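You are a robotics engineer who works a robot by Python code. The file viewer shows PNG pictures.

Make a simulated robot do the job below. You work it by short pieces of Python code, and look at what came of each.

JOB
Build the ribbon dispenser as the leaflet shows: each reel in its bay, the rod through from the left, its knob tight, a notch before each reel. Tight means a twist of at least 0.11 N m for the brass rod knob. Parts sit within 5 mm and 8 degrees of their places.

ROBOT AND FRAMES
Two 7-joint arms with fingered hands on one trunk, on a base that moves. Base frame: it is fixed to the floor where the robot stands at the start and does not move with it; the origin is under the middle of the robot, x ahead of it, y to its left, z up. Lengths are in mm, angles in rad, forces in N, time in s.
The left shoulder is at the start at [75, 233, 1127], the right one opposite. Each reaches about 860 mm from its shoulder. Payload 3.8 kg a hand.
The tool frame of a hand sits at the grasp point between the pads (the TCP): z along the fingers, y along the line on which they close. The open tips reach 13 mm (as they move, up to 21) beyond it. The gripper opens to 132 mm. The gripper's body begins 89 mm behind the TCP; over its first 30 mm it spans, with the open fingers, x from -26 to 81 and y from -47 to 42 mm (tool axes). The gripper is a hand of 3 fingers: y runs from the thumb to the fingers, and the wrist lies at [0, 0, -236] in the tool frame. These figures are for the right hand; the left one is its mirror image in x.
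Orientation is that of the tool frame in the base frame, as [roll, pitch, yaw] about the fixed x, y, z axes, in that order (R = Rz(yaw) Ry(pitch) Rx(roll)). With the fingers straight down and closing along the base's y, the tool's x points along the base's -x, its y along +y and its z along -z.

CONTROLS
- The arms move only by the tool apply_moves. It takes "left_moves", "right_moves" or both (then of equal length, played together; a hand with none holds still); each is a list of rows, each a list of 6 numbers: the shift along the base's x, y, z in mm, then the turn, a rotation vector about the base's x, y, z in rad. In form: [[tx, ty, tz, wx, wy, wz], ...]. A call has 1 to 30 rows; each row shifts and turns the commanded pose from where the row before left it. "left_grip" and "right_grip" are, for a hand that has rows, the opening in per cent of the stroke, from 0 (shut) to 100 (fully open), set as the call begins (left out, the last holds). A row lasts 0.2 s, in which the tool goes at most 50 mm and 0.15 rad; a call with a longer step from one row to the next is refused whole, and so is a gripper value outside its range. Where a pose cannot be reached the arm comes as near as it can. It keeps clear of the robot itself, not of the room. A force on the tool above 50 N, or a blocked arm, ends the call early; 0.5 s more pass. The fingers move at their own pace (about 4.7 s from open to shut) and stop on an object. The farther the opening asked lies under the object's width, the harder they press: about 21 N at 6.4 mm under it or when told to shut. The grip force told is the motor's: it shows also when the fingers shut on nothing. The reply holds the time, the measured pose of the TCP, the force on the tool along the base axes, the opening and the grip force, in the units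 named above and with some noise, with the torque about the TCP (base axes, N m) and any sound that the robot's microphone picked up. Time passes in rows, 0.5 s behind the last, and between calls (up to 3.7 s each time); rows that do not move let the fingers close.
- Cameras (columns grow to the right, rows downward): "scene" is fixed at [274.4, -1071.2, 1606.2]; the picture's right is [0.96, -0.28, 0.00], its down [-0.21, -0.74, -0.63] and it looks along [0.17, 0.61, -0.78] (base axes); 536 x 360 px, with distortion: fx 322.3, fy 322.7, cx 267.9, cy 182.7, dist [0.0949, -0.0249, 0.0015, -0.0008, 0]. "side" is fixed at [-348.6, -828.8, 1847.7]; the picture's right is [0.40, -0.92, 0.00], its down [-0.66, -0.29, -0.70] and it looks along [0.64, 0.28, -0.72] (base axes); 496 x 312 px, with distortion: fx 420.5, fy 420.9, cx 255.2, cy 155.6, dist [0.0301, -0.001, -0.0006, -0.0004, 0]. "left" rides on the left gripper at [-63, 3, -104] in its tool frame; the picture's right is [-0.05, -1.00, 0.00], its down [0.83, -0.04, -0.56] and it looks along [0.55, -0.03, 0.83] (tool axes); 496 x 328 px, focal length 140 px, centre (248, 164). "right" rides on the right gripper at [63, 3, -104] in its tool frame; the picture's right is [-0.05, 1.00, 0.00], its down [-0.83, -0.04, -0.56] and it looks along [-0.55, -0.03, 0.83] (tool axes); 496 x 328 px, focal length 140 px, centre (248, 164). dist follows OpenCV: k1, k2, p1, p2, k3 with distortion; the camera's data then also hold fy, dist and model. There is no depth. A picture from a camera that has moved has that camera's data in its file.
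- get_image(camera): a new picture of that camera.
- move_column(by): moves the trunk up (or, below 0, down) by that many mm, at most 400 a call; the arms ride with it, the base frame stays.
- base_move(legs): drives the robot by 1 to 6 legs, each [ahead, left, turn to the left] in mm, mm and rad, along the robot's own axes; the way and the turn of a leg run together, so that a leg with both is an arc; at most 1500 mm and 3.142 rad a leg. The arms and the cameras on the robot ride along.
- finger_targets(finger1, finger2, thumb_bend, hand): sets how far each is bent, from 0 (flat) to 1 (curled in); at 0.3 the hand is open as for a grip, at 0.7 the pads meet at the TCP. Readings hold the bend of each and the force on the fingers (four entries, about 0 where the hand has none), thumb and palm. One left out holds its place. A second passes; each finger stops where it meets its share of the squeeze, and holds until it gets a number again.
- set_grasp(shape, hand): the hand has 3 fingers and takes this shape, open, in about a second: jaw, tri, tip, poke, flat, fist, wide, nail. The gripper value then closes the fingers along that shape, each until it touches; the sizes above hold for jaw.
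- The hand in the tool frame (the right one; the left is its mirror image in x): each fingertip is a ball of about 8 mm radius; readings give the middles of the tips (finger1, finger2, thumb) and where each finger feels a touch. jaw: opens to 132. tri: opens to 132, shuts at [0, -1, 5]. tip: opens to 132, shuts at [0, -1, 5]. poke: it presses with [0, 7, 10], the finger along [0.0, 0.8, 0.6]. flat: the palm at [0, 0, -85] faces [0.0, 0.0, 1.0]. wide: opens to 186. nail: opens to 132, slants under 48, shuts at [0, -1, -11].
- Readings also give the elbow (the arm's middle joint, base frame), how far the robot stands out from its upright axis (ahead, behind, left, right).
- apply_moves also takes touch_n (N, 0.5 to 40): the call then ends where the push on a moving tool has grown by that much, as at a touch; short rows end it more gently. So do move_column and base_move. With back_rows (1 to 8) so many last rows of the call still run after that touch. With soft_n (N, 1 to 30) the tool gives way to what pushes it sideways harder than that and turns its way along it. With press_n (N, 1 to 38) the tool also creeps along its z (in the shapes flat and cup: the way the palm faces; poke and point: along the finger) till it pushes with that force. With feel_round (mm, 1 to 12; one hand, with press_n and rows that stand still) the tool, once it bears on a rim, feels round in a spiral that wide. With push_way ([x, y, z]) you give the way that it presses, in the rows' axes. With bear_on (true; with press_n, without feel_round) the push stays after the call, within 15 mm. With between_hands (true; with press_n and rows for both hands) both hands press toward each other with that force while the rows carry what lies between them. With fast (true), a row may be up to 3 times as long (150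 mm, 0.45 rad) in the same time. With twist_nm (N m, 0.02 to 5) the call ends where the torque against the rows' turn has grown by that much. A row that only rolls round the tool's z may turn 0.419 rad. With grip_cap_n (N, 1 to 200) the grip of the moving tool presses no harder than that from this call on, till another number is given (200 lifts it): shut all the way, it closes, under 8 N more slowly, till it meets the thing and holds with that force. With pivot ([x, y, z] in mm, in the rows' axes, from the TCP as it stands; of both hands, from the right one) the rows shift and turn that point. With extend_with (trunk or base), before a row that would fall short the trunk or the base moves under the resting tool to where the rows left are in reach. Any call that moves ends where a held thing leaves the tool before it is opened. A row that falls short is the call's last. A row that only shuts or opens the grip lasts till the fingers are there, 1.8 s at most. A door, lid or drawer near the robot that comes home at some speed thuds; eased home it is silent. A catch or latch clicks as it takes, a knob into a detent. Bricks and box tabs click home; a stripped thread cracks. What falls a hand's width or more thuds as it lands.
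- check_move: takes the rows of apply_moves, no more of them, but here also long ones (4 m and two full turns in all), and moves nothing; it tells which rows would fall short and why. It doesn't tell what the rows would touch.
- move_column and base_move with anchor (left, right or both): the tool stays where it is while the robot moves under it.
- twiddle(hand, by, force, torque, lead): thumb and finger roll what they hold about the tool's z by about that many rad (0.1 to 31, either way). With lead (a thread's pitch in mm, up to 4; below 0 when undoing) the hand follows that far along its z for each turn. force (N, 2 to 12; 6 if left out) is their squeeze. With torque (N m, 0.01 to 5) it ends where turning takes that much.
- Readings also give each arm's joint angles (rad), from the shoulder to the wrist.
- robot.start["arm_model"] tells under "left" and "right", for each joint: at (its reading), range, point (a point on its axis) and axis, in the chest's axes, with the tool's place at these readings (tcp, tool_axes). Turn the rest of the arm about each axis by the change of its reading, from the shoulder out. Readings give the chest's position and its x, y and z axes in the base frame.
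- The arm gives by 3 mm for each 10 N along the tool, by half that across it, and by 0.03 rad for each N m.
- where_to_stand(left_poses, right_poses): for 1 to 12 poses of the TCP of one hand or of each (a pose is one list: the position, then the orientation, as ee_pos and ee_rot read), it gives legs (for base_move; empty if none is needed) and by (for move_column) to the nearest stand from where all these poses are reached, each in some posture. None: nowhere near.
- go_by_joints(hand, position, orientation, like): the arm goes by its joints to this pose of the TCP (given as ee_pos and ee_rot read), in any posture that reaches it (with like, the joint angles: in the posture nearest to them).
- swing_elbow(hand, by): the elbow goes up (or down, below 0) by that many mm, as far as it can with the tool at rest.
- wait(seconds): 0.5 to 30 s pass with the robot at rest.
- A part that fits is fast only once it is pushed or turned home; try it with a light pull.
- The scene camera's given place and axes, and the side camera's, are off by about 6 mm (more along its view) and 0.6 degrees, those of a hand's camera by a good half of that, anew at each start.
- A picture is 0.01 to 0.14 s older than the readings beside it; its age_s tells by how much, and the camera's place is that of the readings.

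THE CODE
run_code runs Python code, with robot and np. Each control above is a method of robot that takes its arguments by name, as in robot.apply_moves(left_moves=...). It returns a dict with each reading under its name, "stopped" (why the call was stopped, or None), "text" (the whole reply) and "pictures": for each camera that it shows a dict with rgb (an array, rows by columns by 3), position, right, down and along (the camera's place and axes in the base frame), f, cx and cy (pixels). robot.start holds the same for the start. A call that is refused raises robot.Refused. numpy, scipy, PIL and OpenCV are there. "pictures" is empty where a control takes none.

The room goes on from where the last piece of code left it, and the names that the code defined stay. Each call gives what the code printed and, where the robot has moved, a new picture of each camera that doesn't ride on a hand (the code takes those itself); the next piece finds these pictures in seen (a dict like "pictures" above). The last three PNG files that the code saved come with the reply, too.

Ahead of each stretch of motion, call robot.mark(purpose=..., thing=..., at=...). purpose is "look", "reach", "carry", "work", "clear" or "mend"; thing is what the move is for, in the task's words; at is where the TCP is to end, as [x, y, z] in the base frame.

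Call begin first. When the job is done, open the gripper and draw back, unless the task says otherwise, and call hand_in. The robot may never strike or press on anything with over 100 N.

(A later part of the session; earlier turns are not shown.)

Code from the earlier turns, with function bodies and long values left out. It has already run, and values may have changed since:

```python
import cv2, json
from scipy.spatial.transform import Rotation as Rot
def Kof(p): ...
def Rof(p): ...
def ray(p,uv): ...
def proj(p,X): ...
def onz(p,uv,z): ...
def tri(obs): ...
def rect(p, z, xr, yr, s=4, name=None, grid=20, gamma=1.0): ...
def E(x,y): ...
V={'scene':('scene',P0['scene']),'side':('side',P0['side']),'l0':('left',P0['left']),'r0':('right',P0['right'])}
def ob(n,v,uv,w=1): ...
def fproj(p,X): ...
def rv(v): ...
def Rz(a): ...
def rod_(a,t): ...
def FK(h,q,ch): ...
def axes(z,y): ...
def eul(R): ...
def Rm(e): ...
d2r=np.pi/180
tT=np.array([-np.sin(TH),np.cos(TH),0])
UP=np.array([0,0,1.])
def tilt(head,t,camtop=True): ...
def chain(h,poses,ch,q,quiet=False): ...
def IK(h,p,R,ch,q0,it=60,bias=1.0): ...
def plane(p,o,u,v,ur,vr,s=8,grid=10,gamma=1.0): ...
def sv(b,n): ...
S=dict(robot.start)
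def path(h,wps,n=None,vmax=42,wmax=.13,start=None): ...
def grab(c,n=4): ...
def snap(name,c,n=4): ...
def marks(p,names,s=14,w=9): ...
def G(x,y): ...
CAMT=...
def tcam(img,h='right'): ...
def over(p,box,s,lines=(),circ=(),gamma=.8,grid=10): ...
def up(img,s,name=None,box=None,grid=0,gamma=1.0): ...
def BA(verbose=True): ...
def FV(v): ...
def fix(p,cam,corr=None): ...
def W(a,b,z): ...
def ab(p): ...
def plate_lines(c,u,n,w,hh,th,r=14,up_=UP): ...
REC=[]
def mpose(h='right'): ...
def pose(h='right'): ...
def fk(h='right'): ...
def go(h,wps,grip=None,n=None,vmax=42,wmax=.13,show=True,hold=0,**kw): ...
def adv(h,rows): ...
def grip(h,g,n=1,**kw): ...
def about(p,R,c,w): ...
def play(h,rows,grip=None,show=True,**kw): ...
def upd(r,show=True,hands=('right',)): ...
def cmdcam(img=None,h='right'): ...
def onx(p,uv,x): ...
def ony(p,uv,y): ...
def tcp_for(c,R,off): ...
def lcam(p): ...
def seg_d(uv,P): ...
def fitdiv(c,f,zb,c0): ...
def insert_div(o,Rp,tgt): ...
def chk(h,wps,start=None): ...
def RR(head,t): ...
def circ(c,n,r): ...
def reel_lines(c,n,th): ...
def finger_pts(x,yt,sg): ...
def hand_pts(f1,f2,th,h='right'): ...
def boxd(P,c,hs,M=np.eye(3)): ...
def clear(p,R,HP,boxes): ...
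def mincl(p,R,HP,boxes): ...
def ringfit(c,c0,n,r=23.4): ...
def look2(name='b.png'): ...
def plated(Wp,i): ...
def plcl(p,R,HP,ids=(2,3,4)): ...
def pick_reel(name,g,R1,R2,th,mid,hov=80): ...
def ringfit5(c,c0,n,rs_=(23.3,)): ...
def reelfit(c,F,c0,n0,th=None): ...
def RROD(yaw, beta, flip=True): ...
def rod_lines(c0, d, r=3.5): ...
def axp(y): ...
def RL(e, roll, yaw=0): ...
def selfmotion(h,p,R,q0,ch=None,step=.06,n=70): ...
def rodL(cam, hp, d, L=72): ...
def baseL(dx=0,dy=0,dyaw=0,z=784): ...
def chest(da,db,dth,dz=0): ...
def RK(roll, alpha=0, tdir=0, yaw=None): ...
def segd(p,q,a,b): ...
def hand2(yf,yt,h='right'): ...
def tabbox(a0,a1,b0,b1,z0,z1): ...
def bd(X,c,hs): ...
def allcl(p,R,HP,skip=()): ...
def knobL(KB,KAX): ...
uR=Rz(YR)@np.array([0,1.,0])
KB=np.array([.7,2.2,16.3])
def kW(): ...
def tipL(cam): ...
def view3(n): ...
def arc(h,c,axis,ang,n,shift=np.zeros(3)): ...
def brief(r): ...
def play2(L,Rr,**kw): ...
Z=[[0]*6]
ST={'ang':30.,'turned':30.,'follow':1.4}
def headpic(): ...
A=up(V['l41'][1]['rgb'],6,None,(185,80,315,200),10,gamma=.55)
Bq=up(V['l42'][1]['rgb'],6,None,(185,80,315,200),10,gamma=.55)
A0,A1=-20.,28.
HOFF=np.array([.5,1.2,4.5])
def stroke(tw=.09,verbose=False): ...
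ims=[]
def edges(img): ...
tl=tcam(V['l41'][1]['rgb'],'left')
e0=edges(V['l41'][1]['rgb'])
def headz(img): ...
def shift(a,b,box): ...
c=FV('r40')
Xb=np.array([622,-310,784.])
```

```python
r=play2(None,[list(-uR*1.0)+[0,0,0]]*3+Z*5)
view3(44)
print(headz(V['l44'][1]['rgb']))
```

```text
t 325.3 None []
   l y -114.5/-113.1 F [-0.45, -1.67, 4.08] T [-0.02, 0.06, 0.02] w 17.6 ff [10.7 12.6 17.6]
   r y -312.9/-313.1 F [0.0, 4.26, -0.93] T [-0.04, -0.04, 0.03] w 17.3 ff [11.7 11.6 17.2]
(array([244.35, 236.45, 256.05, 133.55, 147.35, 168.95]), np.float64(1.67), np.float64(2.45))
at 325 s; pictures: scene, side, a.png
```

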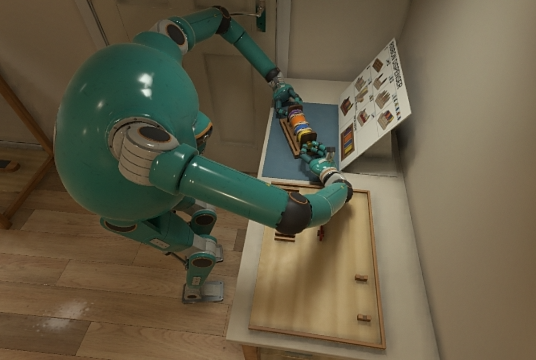

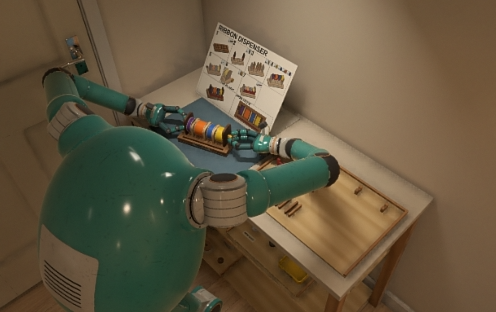

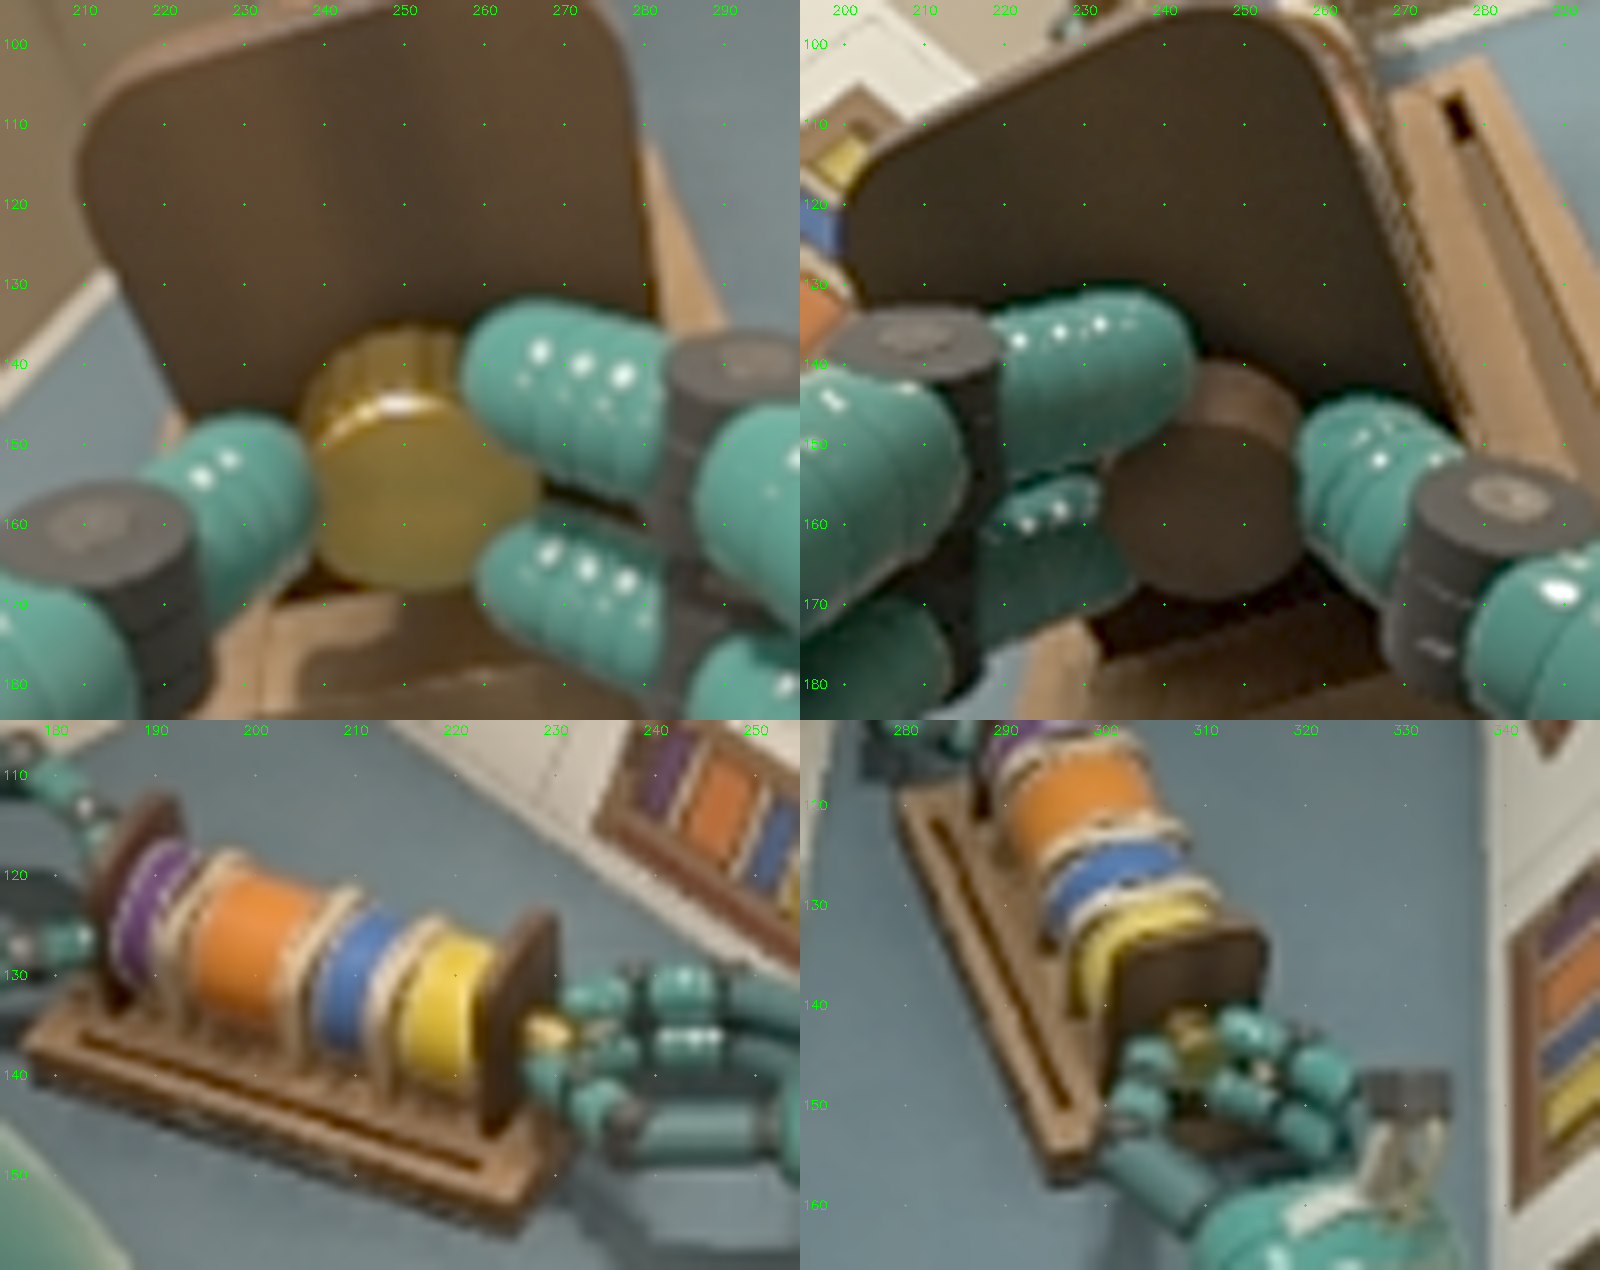

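```python
HOFF=np.array([1.0,.3,4.5]);ST['follow']=2.4;ST['shift']=np.array([0,0,.5])
def stroke(tw=.09):
    p,R=pose('left');c=p+R@HOFF
    L=Z+arc('left',c,-uR,(A0-ST['ang'])*d2r,7,ST['shift']-UP*.8);ST['shift']=np.zeros(3)
    Rr=[list(uR*ST['follow'])+[0,0,0]]+Z*7
    r=play2(L,Rr,left_grip=21)
    if r['stopped']: return r
    ST['ang']=A0
    p,R0=pose('left');c=p+R0@HOFF
    r=play2(Z*2+arc('left',c,-uR,(A1-A0)*d2r,7,UP*.8)+Z*2,None,twist_nm=tw,left_grip=0)
    da=Rot.from_matrix(pose('left')[1]@R0.T).as_rotvec()@-uR/d2r
    ST['ang']+=da;ST['turned']+=da
    ten=S.get('right_mean force')[1]
    print('== turned %.0f tension %.2f'%(ST['turned'],ten),'right cmd y %.1f'%pose('right')[0][1],'c',c,S['left_fingertips'],S['left_touch'][2],S['left_grasp_force'])
    ST['follow']=float(np.clip(.15+(ten-1.1)*.25,-.2,.6))
    return r
ims=[]
for i in range(6):
    r=stroke();ims.append(headpic())
    if r['stopped'] or S['right_grasp_force']<12 or abs(S['left_mean force'][2])>5: break
sv(np.hstack(ims[-4:]),'b.png');view3(45)
```

```text
t 328.1 None []
   l y -113.6/-112.7 F [0.2, -0.3, 0.5] T [-0.01, -0.02, 0.01] w 24.6 ff [0.5 0.  0.5]
   r y -313.0/-312.9 F [0.7, 0.2, -1.6] T [-0.01, -0.02, -0.05] w 17.3 ff [12.2 12.5 18.4]
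t 331.1 None []
   l y -114.0/-112.6 F [0.5, -0.78, -0.46] T [0.0, 0.02, 0.02] w 19.3 ff [ 5.3  7.1 11.1]
   r y -312.8/-312.7 F [0.35, 0.82, -1.0] T [0.02, -0.02, -0.01] w 17.4 ff [12.4 13.  18.8]
== turned 366 tension 0.82 right cmd y -312.6 c [ 623.63 -118.26  809.97] [[-11.4, 12.4, 4.3], [12.1, 12.1, 5.0], [0.3, -19.0, 2.5]] [-0.9, -13.3, 4.1] 14.9
t 333.7 None []
   l y -114.4/-113.2 F [-0.6, -0.1, 0.6] T [-0.02, -0.01, 0.04] w 24.6 ff [0.  0.2 0.5]
   r y -313.0/-313.8 F [0.1, 0.8, -0.2] T [0.01, -0.01, -0.06] w 17.4 ff [12.4 12.1 18.5]
t 336.9 None []
   l y -111.9/-112.2 F [2.66, -0.46, 2.56] T [-0.03, 0.02, 0.03] w 16.4 ff [10.8 12.4 17. ]
   r y -312.8/-313.3 F [0.52, 0.72, -0.12] T [0.0, 0.01, -0.01] w 17.3 ff [12.3 13.1 19. ]
== turned 414 tension 0.72 right cmd y -312.6 c [ 623.63 -118.26  809.97] [[-12.0, 10.6, 4.8], [11.6, 12.3, 5.2], [0.2, -20.4, 2.4]] [0.2, -14.0, 3.9] 21.5
t 340.6 None []
   l y -112.1/-112.4 F [0.2, 0.1, 0.1] T [-0.02, -0.04, 0.02] w 27.2 ff [0.  1.3 0. ]
   r y -313.0/-313.3 F [-0.2, -0.1, -0.2] T [0.0, 0.0, -0.03] w 17.3 ff [11.9 13.7 19.2]
t 343.9 None []
   l y -114.1/-112.7 F [0.02, -0.37, -0.42] T [0.01, 0.03, -0.03] w 16.9 ff [ 7.   7.7 14. ]
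   r y -312.9/-313.4 F [0.56, 0.64, -0.94] T [0.01, -0.01, -0.02] w 17.3 ff [12.  13.4 19.1]
== turned 462 tension 0.64 right cmd y -312.5 c [ 623.63 -118.26  809.97] [[-11.6, 15.7, 4.5], [11.6, 13.7, 5.1], [-0.2, -17.8, 2.7]] [0.4, -10.9, 4.3] 14.8
t 346.6 None []
   l y -112.7/-112.4 F [1.0, 0.5, 0.5] T [0.0, 0.03, 0.01] w 28.8 ff [0.  0.1 0. ]
   r y -312.9/-313.4 F [0.2, 0.2, -0.5] T [-0.02, 0.0, -0.03] w 17.3 ff [11.9 13.6 19.1]
t 350.1 None []
   l y -112.7/-112.7 F [-0.28, -0.05, 1.16] T [-0.01, 0.02, 0.01] w 18.1 ff [ 6.6  8.3 12.3]
   r y -312.7/-313.2 F [0.44, 0.05, -0.43] T [-0.02, -0.03, -0.04] w 17.3 ff [12.2 13.4 19.1]
== turned 510 tension 0.05 right cmd y -312.5 c [ 623.63 -118.26  809.97] [[-12.2, 10.8, 4.2], [12.2, 14.1, 4.4], [0.0, -18.4, 2.3]] [0.8, -12.2, 3.6] 15.0
t 352.8 None []
   l y -112.6/-112.3 F [-0.1, 0.3, 1.8] T [-0.02, -0.04, -0.02] w 28.8 ff [0.  1.2 0.1]
   r y -312.8/-312.9 F [0.2, 0.2, -1.7] T [-0.04, -0.01, -0.03] w 17.4 ff [12.  13.9 19.2]
t 356.1 None []
   l y -113.1/-112.3 F [0.65, -0.37, 2.59] T [-0.03, 0.04, 0.06] w 15.9 ff [10.8 11.6 17.4]
   r y -313.4/-312.8 F [0.54, 0.55, 0.04] T [-0.01, 0.02, -0.03] w 17.4 ff [12.5 13.5 18.9]
== turned 558 tension 0.55 right cmd y -312.6 c [ 623.63 -118.26  809.97] [[-12.9, 11.1, 5.7], [11.4, 12.5, 4.4], [0.0, -19.1, 2.7]] [0.6, -12.7, 4.4] 20.9
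t 359.2 None []
   l y -112.1/-112.9 F [0.5, 0.0, 1.7] T [0.04, -0.07, 0.0] w 28.0 ff [0.  1.6 0. ]
   r y -313.6/-313.2 F [0.3, 0.3, 0.3] T [-0.01, 0.0, -0.02] w 17.4 ff [12.2 13.9 19.2]
t 362.6 None []
   l y -113.3/-113.4 F [1.12, -0.31, 0.4] T [-0.01, 0.05, 0.02] w 17.5 ff [ 7.8  7.6 12.4]
   r y -313.4/-313.2 F [0.3, 0.56, -0.53] T [-0.03, -0.03, 0.0] w 17.4 ff [12.1 13.6 19. ]
== turned 606 tension 0.56 right cmd y -312.6 c [ 623.63 -118.26  809.97] [[-11.6, 12.1, 5.8], [12.6, 13.3, 4.8], [0.0, -19.2, 3.2]] [1.4, -13.5, 4.4] 15.1
at 363 s; pictures: scene, side, b.png, a.png
```

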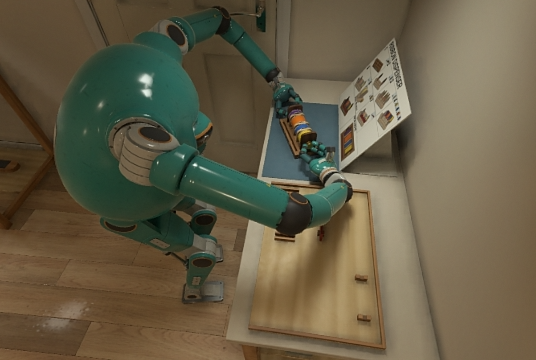

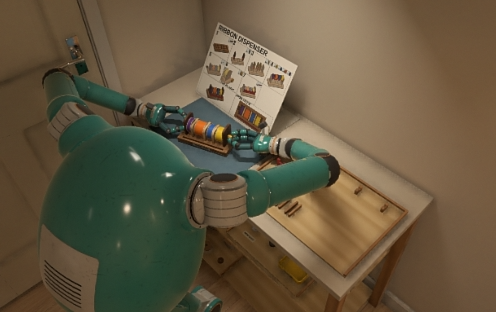

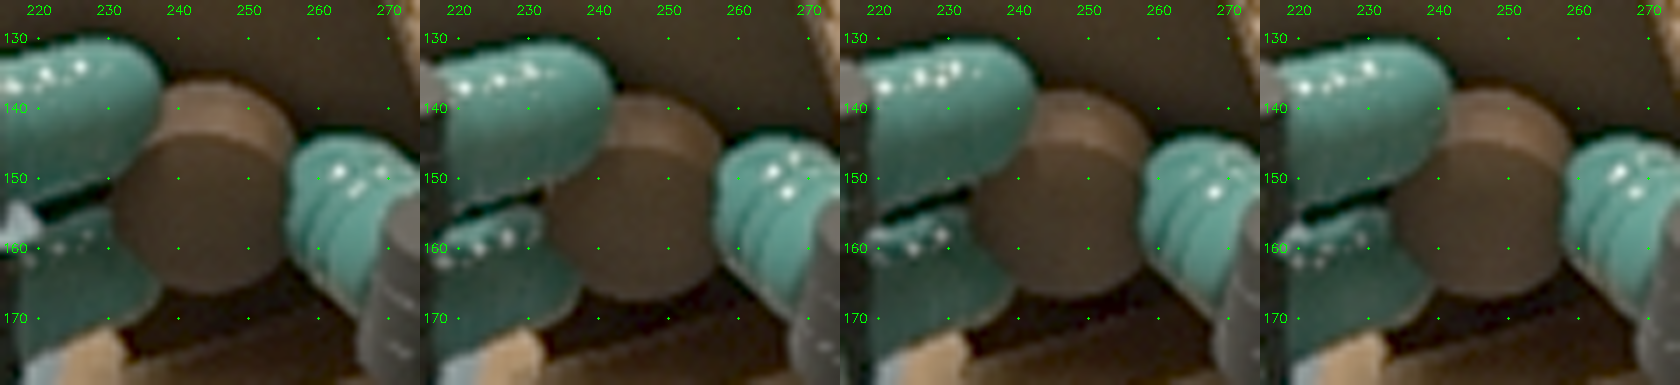

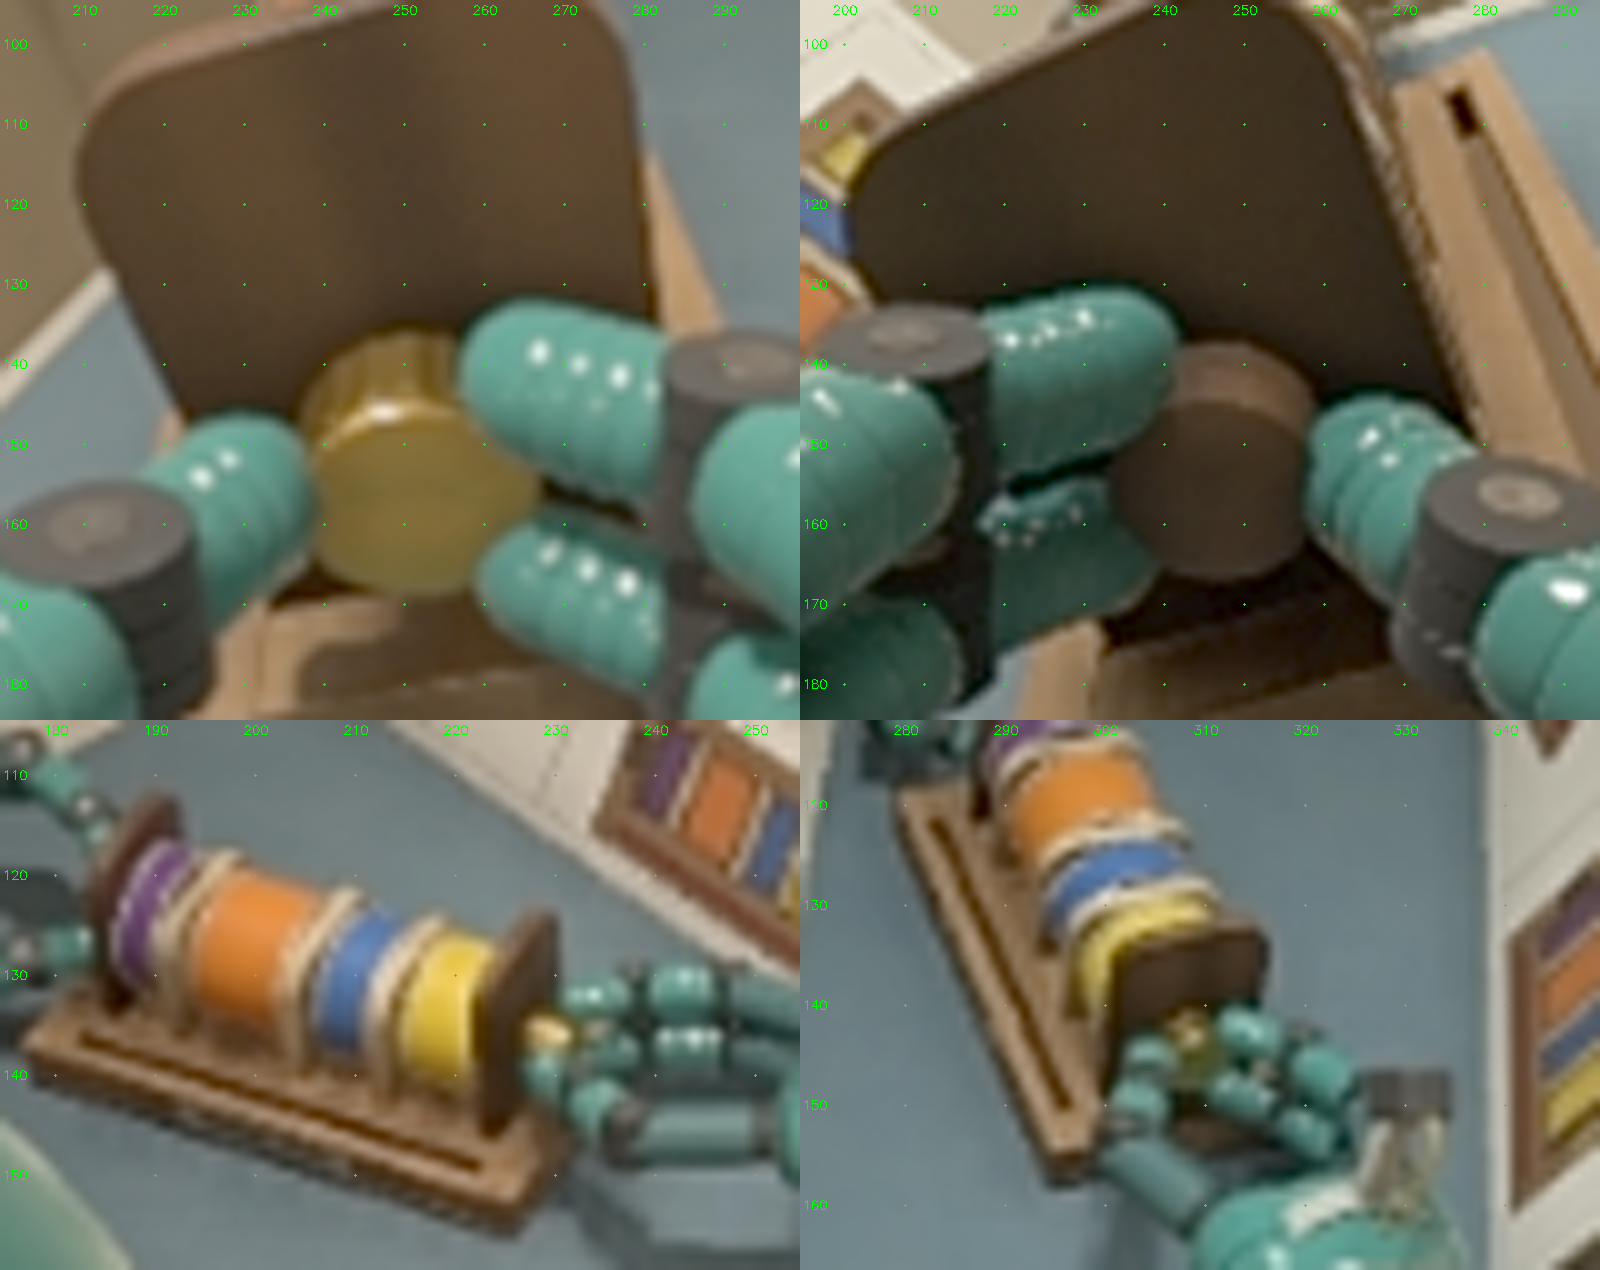

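```python
cL=snap('l46','left',30);cR=snap('r46','right',30)
def tcp_of(k):
    h,p=V[k];t=CAMT[h];A=np.array([p['right'],p['down'],p['along']]).T;T=np.array([t['right'],t['down'],t['along']]).T
    R=A@np.linalg.inv(T);return np.array(p['position'])-R@np.array(t['position']),R
def knobrow(img):
    f=cv2.resize(img.astype(np.float32),None,fx=10,fy=10,interpolation=cv2.INTER_CUBIC)
    y=(f[...,1]-f[...,2])[:,2480:2540].mean(1);d=np.gradient(cv2.GaussianBlur(y[:,None],(1,15),4)[:,0])
    return (1320+d[1320:1400].argmax())/10,(1640+d[1640:1730].argmin())/10
for n in(34,40,41,42,43,44,45,46):
    e=edges(V['l%d'%n][1]['rgb']);d=e-e0
    dx=((-d[1]/1.1)-(-d[0]/1.22))/2*13/12;dy=-d[2]/1.15
    dz=-((d[4]+d[5])/2-dx*.97+dy*.06)/.58
    pl,Rl=tcp_of('l%d'%n);hy=(pl+Rl@np.array([1+dx,2.5+dy,dz]))
    pr,Rr=tcp_of('r%d'%n);kr=knobrow(V['r%d'%n][1]['rgb'])
    print(n,e,'dx %.1f dz %.1f'%(dx,dz),hy.round(1),pr.round(1),kr,'dist %.1f'%(hy[1]-pr[1]))
def enh(img):
    a=img[132:172,228:262].astype(np.float32);m=np.median(a[18:32,10:24].reshape(-1,3),0)
    a=np.clip((a-m)*5+90,0,255).astype(np.uint8);return cv2.resize(a,None,fx=9,fy=9,interpolation=cv2.INTER_CUBIC)
sv(np.hstack([enh(V[k][1]['rgb']) for k in('l40','l41','l42','l43','l46')]),'a.png')
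sv(up(cR['rgb'],12,None,(215,115,295,195),10,gamma=.6),'b.png')
```

```text
34 [238.05 234.75 253.95 137.35 144.55 166.45] dx -0.3 dz 0.3 [ 625.4 -115.3  813.2] [ 555.  -502.2  870.4] (np.float64(135.1), np.float64(164.8)) dist 386.8
40 [239.65 235.75 253.15 137.45 144.65 166.55] dx -0.1 dz 0.4 [ 626.3 -114.4  812.7] [ 621.  -313.8  812.8] (np.float64(136.6), np.float64(169.5)) dist 199.4
41 [239.15 235.15 252.45 137.55 145.15 166.55] dx 0.0 dz -0.0 [ 625.8 -113.1  811.6] [ 619.7 -314.   812.2] (np.float64(136.9), np.float64(169.2)) dist 200.9
42 [242.25 237.95 256.15 138.35 145.55 167.25] dx -0.0 dz -0.6 [ 625.  -113.3  812.2] [ 621.7 -314.4  814.4] (np.float64(136.6), np.float64(168.9)) dist 201.1
43 [244.25 236.95 256.15 133.55 147.35 169.05] dx 1.4 dz -1.4 [ 623.3 -113.5  809.9] [ 620.6 -312.6  813.3] (np.float64(136.5), np.float64(169.2)) dist 199.1
44 [244.35 236.45 256.05 133.55 147.35 168.95] dx 1.7 dz -0.9 [ 623.6 -114.4  809.7] [ 619.8 -313.8  813.5] (np.float64(136.4), np.float64(168.5)) dist 199.3
45 [242.15 239.15 257.15 137.55 144.65 166.55] dx -0.6 dz -0.2 [ 622.6 -114.4  810.6] [ 620.  -313.3  813.4] (np.float64(136.8), np.float64(168.8)) dist 198.9
46 [242.25 239.25 257.15 137.55 144.65 166.55] dx -0.6 dz -0.2 [ 622.6 -114.4  810.6] [ 620.  -313.3  813.4] (np.float64(136.8), np.float64(169.1)) dist 198.9
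at 363 s; pictures: a.png, b.png
```

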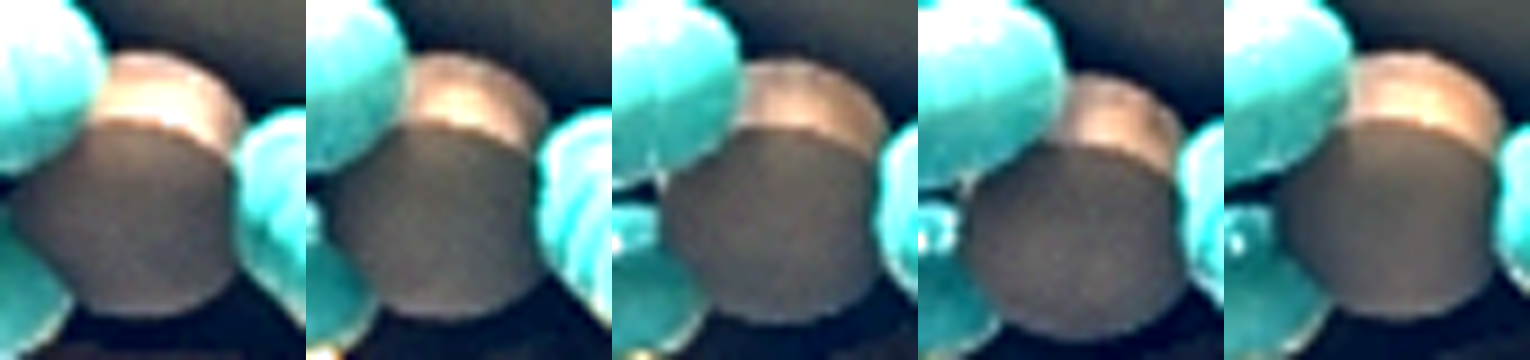

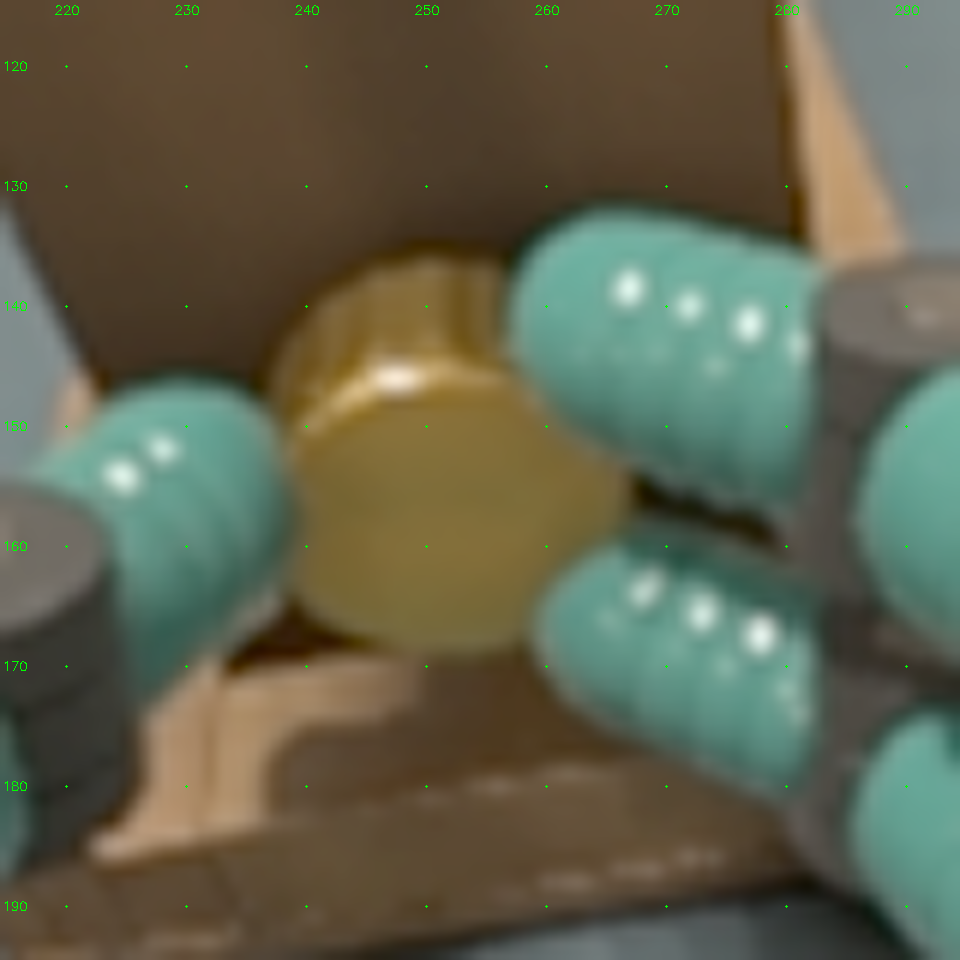

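```python
sv(up(V['l46'][1]['rgb'],3,None,None,20,gamma=.7),'a.png');sv(up(V['r46'][1]['rgb'],3,None,None,20,gamma=.7),'b.png')
```

```text
at 363 s; pictures: a.png, b.png
```

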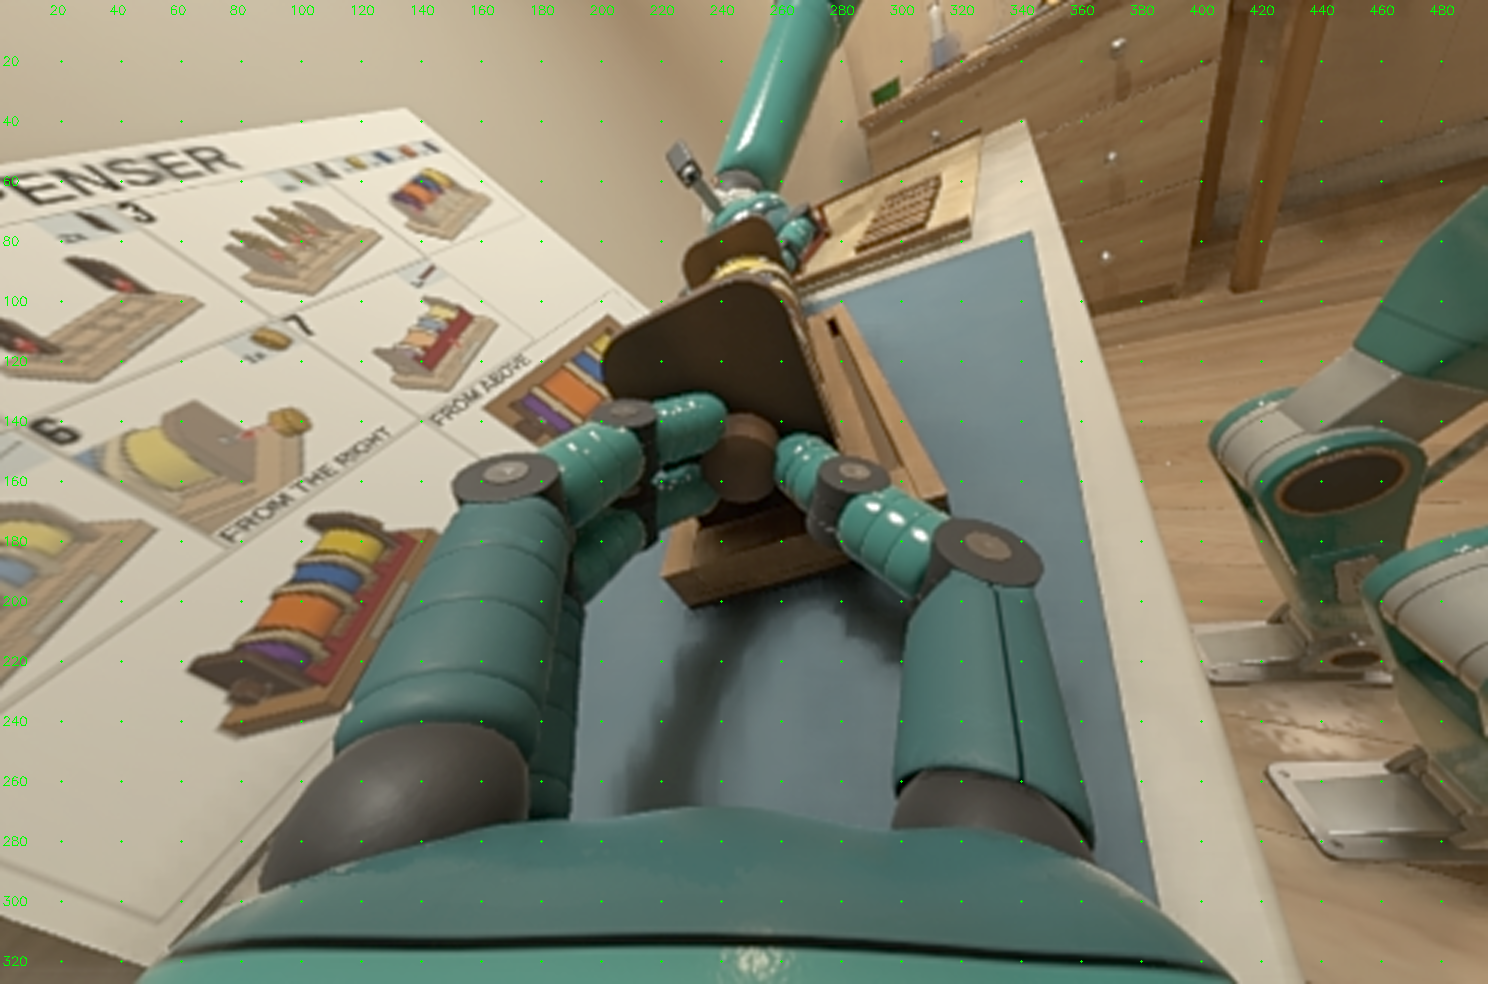

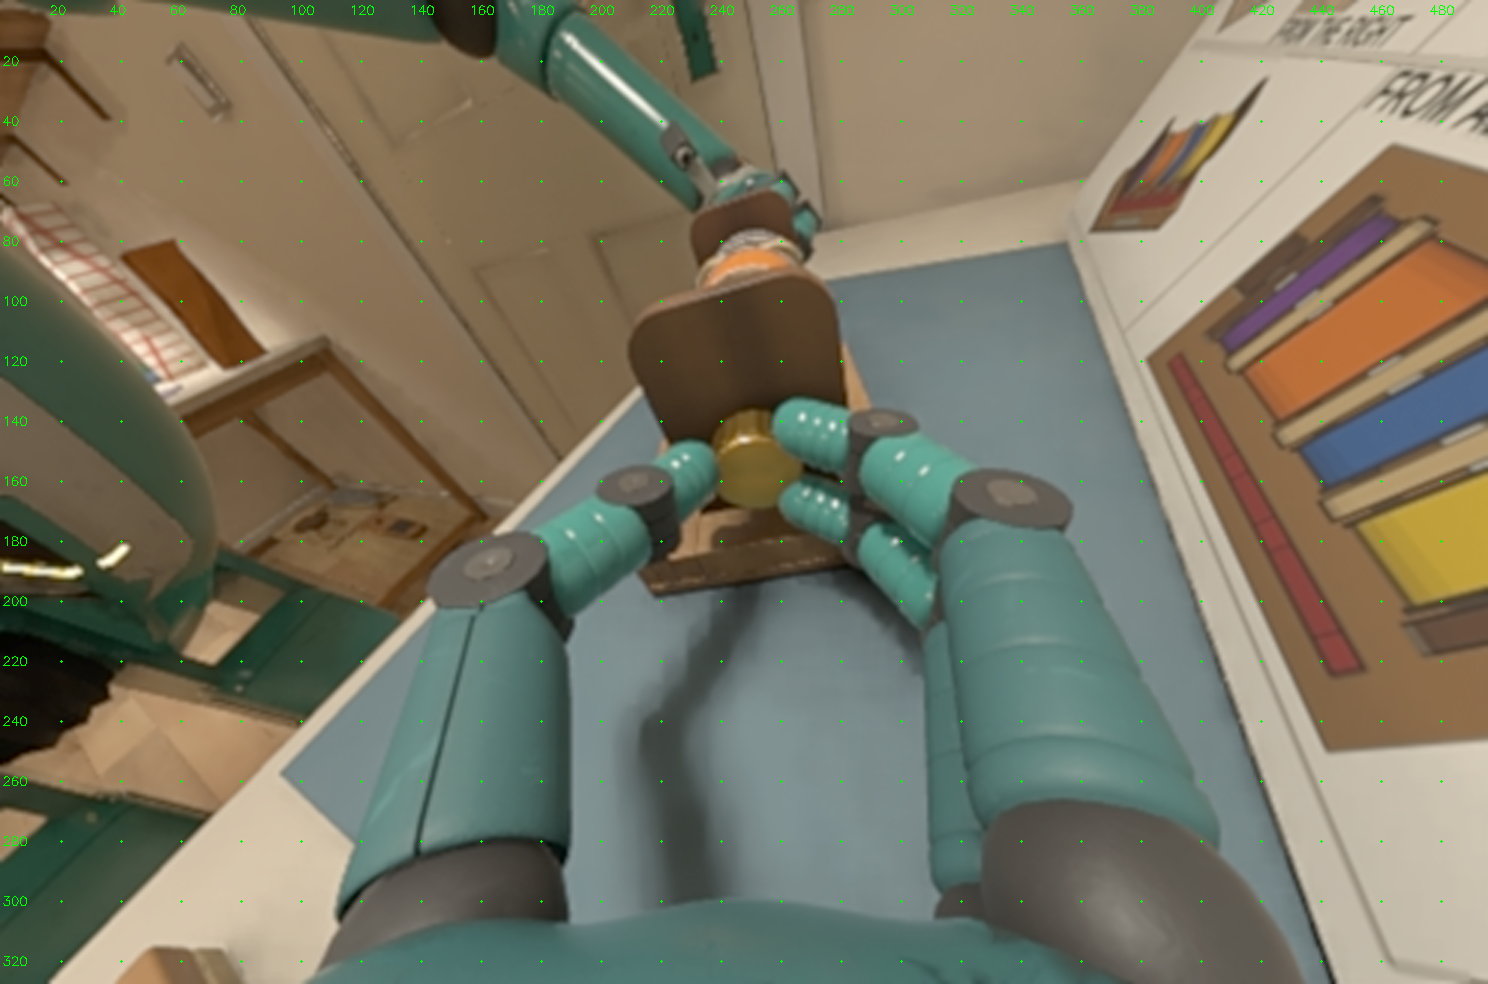

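```python
from scipy.optimize import least_squares
from scipy.ndimage import map_coordinates,gaussian_filter
nLf=np.cross(tT,W(432,0,1025)-W(280,0,762));nLf/=np.linalg.norm(nLf)
PLN={'leaf':(W(280,0,762),nLf),'mat':(UP*762.4,UP),'top':(UP*784,UP),'tray':(UP*773,UP),'far':None,'floor':(UP*0,UP)}
REG={'left':[('leaf',(10,60,165,140)),('leaf',(10,140,120,190)),('leaf',(55,190,105,245)),('top',(272,100,295,135)),('top',(218,183,250,196)),('top',(298,148,316,164)),('tray',(282,58,322,86)),('mat',(320,72,346,110)),('mat',(366,220,395,290)),('far',(290,5,440,34)),('far',(360,34,425,105))],
     'right':[('leaf',(385,30,490,200)),('leaf',(425,200,490,260)),('mat',(88,245,112,275)),('mat',(300,75,362,105)),('top',(218,183,275,192)),('far',(30,10,110,120)),('far',(85,120,160,170))]}
def gray(i,s): return gaussian_filter(i.astype(float).mean(2),s)
def register(ref,k):
    h=V[ref][0];c=FV(ref);X=[];uvs=[];lab=[]
    for j,(pl,b) in enumerate(REG[h]):
        uu,vv=np.meshgrid(np.arange(b[0],b[2]),np.arange(b[1],b[3]));uv=np.c_[uu.ravel(),vv.ravel()].astype(float)
        if len(uv)>2500: uv=uv[np.random.RandomState(0).choice(len(uv),2500,False)]
        d=((uv[:,:1]-c['cx'])/c['f'])*c['right']+((uv[:,1:]-c['cy'])/c['f'])*c['down']+c['along']
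        t=np.full(len(d),1800/np.linalg.norm(d,axis=1)) if PLN[pl] is None else ((PLN[pl][0]-c['position'])@PLN[pl][1])/(d@PLN[pl][1])
        X.append(c['position']+d*t[:,None]);uvs.append(uv);lab.append(np.full(len(uv),j))
    X=np.vstack(X);uvs=np.vstack(uvs);lab=np.concatenate(lab);wt=np.array([3. if REG[h][j][0] in('top','mat') else 1 for j in lab])
    c2=FV(k);A=np.array([c['right'],c['down'],c['along']]).T;A2=np.array([c2['right'],c2['down'],c2['along']]).T
    x=np.r_[c2['position']-c['position'],Rot.from_matrix(A2@np.linalg.inv(A)).as_rotvec()*200]
    def cam(x):
        Q=rv(x[3:]/200);q=dict(c);q['position']=c['position']+x[:3];q['rgb']=c2['rgb']
        for n in('right','down','along'): q[n]=Q@c[n]
        return q
    for s in(2,1):
        I0=gray(c['rgb'],s)[uvs[:,1].astype(int),uvs[:,0].astype(int)];I1=gray(c2['rgb'],s)
        def res(x):
            uv=fproj(cam(x),X);v=map_coordinates(I1,[uv[:,1],uv[:,0]],order=1,mode='nearest');e=v*I0.mean()/v.mean()-I0
            return (e-(np.bincount(lab,e)/np.bincount(lab))[lab])*wt
        x=least_squares(res,x+1e-3,diff_step=None,jac=lambda x:np.array([(res(x+.05*e)-res(x-.05*e))/.1 for e in np.eye(6)]).T,loss='soft_l1',f_scale=5,max_nfev=15).x
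    p0,R0=tcp_of(ref);Q=rv(x[3:]/200);return c['position']+x[:3]+Q@(p0-c['position']),Q@R0
def dist(n):
    e=edges(V['l%d'%n][1]['rgb']);d=e-e0
    dx=((-d[1]/1.1)-(-d[0]/1.22))/2*13/12;dy=-d[2]/1.15
    dz=-((d[4]+d[5])/2-dx*.97+dy*.06)/.58
    pl,Rl=register('l46','l%d'%n);hy=(pl+Rl@np.array([1+dx,2.5+dy,dz]))
    pr,Rr=register('r46','r%d'%n);kr=knobrow(V['r%d'%n][1]['rgb']);kz=-(sum(kr)-305.9)/2/.58
    kb=pr+Rr@(KB+[0,0,kz])
    print(n,'left tcp',pl.round(2),'dx %.1f dz %.1f'%(dx,dz),'head',hy.round(1),'knob',kb.round(1),'dist %.2f'%(hy[1]-kb[1]))
for n in(41,42,43,44,45): dist(n)
```

```text
41 left tcp [ 624.02 -113.23  811.12] dx 0.0 dz -0.0 head [ 626.7 -113.1  811.5] knob [ 621.7 -297.1  811.1] dist 183.97
42 left tcp [ 624.33 -114.2   812.14] dx -0.0 dz -0.6 head [ 624.2 -113.5  811. ] knob [ 622.2 -297.7  811.1] dist 184.21
43 left tcp [ 622.7  -114.65  812.5 ] dx 1.4 dz -1.4 head [ 623.1 -113.1  810.1] knob [ 621.6 -296.   811.4] dist 182.96
44 left tcp [ 622.79 -115.    812.5 ] dx 1.7 dz -0.9 head [ 623.4 -114.   809.9] knob [ 621.3 -296.7  811.5] dist 182.69
45 left tcp [ 623.83 -114.58  811.69] dx -0.6 dz -0.2 head [ 622.6 -114.4  810.6] knob [ 621.7 -296.8  811.4] dist 182.39
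at 363 s; pictures: none, as the robot has not moved
```

```python
import io,contextlib
ST['follow']=1.0;ST['shift']=np.array([0,0,.8]);A0,A1=-19.,29.
def strokes(n,tw=.08):
    for i in range(n):
        buf=io.StringIO()
        with contextlib.redirect_stdout(buf): r=stroke(tw)
        ST['follow']=.15
        a=REC[-2];b=REC[-1]
        ex=[k for x in(a,b) for k in x if k not in robot.start and not any(s in k for s in('_touch','mean force','joints allow','stopped'))]
        print('%.0f'%ST['turned'],r['stopped'],ex,'open ff',np.array(a['left_finger forces'])[[0,1,4]],'| FL',b.get('left_mean force'),'FR',b.get('right_mean force'),'Ty',b['left_wrist_torque'][1],b['right_wrist_torque'][1],'tips',[t[1] for t in b['left_fingertips']],b['left_grasp_force'],b['right_grasp_force'])
        if r['stopped'] or ex or S['right_grasp_force']<12 or abs(S['left_mean force'][2])>6 or b['left_wrist_torque'][1]-b['right_wrist_torque'][1]>.14: return r
    return r
r=strokes(8)
view3(47);dist(47)
```

```text
654 None [] open ff [0.2 0.  0. ] | FL [-0.24, -1.42, 0.13] FR [0.12, 0.83, -0.63] Ty -0.01 -0.04 tips [12.8, 15.0, -17.5] 14.8 20.8
702 None [] open ff [0.  0.1 0.2] | FL [-0.13, -0.52, 0.16] FR [0.15, 0.62, -0.13] Ty 0.04 -0.02 tips [12.9, 14.8, -16.8] 21.1 20.6
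750 None [] open ff [0. 0. 0.] | FL [-0.04, -0.22, -0.18] FR [-0.33, 0.11, -0.02] Ty 0.02 -0.03 tips [11.8, 14.0, -17.4] 14.6 20.9
798 None [] open ff [0.  0.1 0. ] | FL [0.53, 0.11, -0.05] FR [-0.07, 0.14, 0.07] Ty 0.04 -0.04 tips [10.3, 14.3, -17.1] 15.0 21.1
846 None [] open ff [0.  0.  0.2] | FL [-0.55, 0.07, -0.06] FR [0.38, 0.0, -0.12] Ty 0.04 -0.02 tips [14.2, 15.4, -15.3] 21.2 21.0
894 None [] open ff [0. 0. 0.] | FL [-0.32, 0.01, -0.3] FR [-0.23, 0.17, -0.51] Ty -0.02 -0.01 tips [13.8, 14.1, -16.6] 21.0 20.8
942 None [] open ff [0. 0. 0.] | FL [0.05, 0.28, -0.12] FR [-0.63, -0.8, 0.18] Ty 0.03 -0.03 tips [14.9, 14.7, -17.7] 14.2 21.0
990 None [] open ff [0. 0. 0.] | FL [-0.32, -0.66, -0.23] FR [0.49, -3.31, 1.36] Ty 0.03 -0.07 tips [15.2, 15.8, -14.9] 18.2 21.0
47 left tcp [ 623.35 -114.41  812.35] dx 0.9 dz -4.2 head [ 625.6 -110.   811.9] knob [ 622.6 -291.6  811.4] dist 181.52
at 409 s; pictures: scene, side, a.png
```

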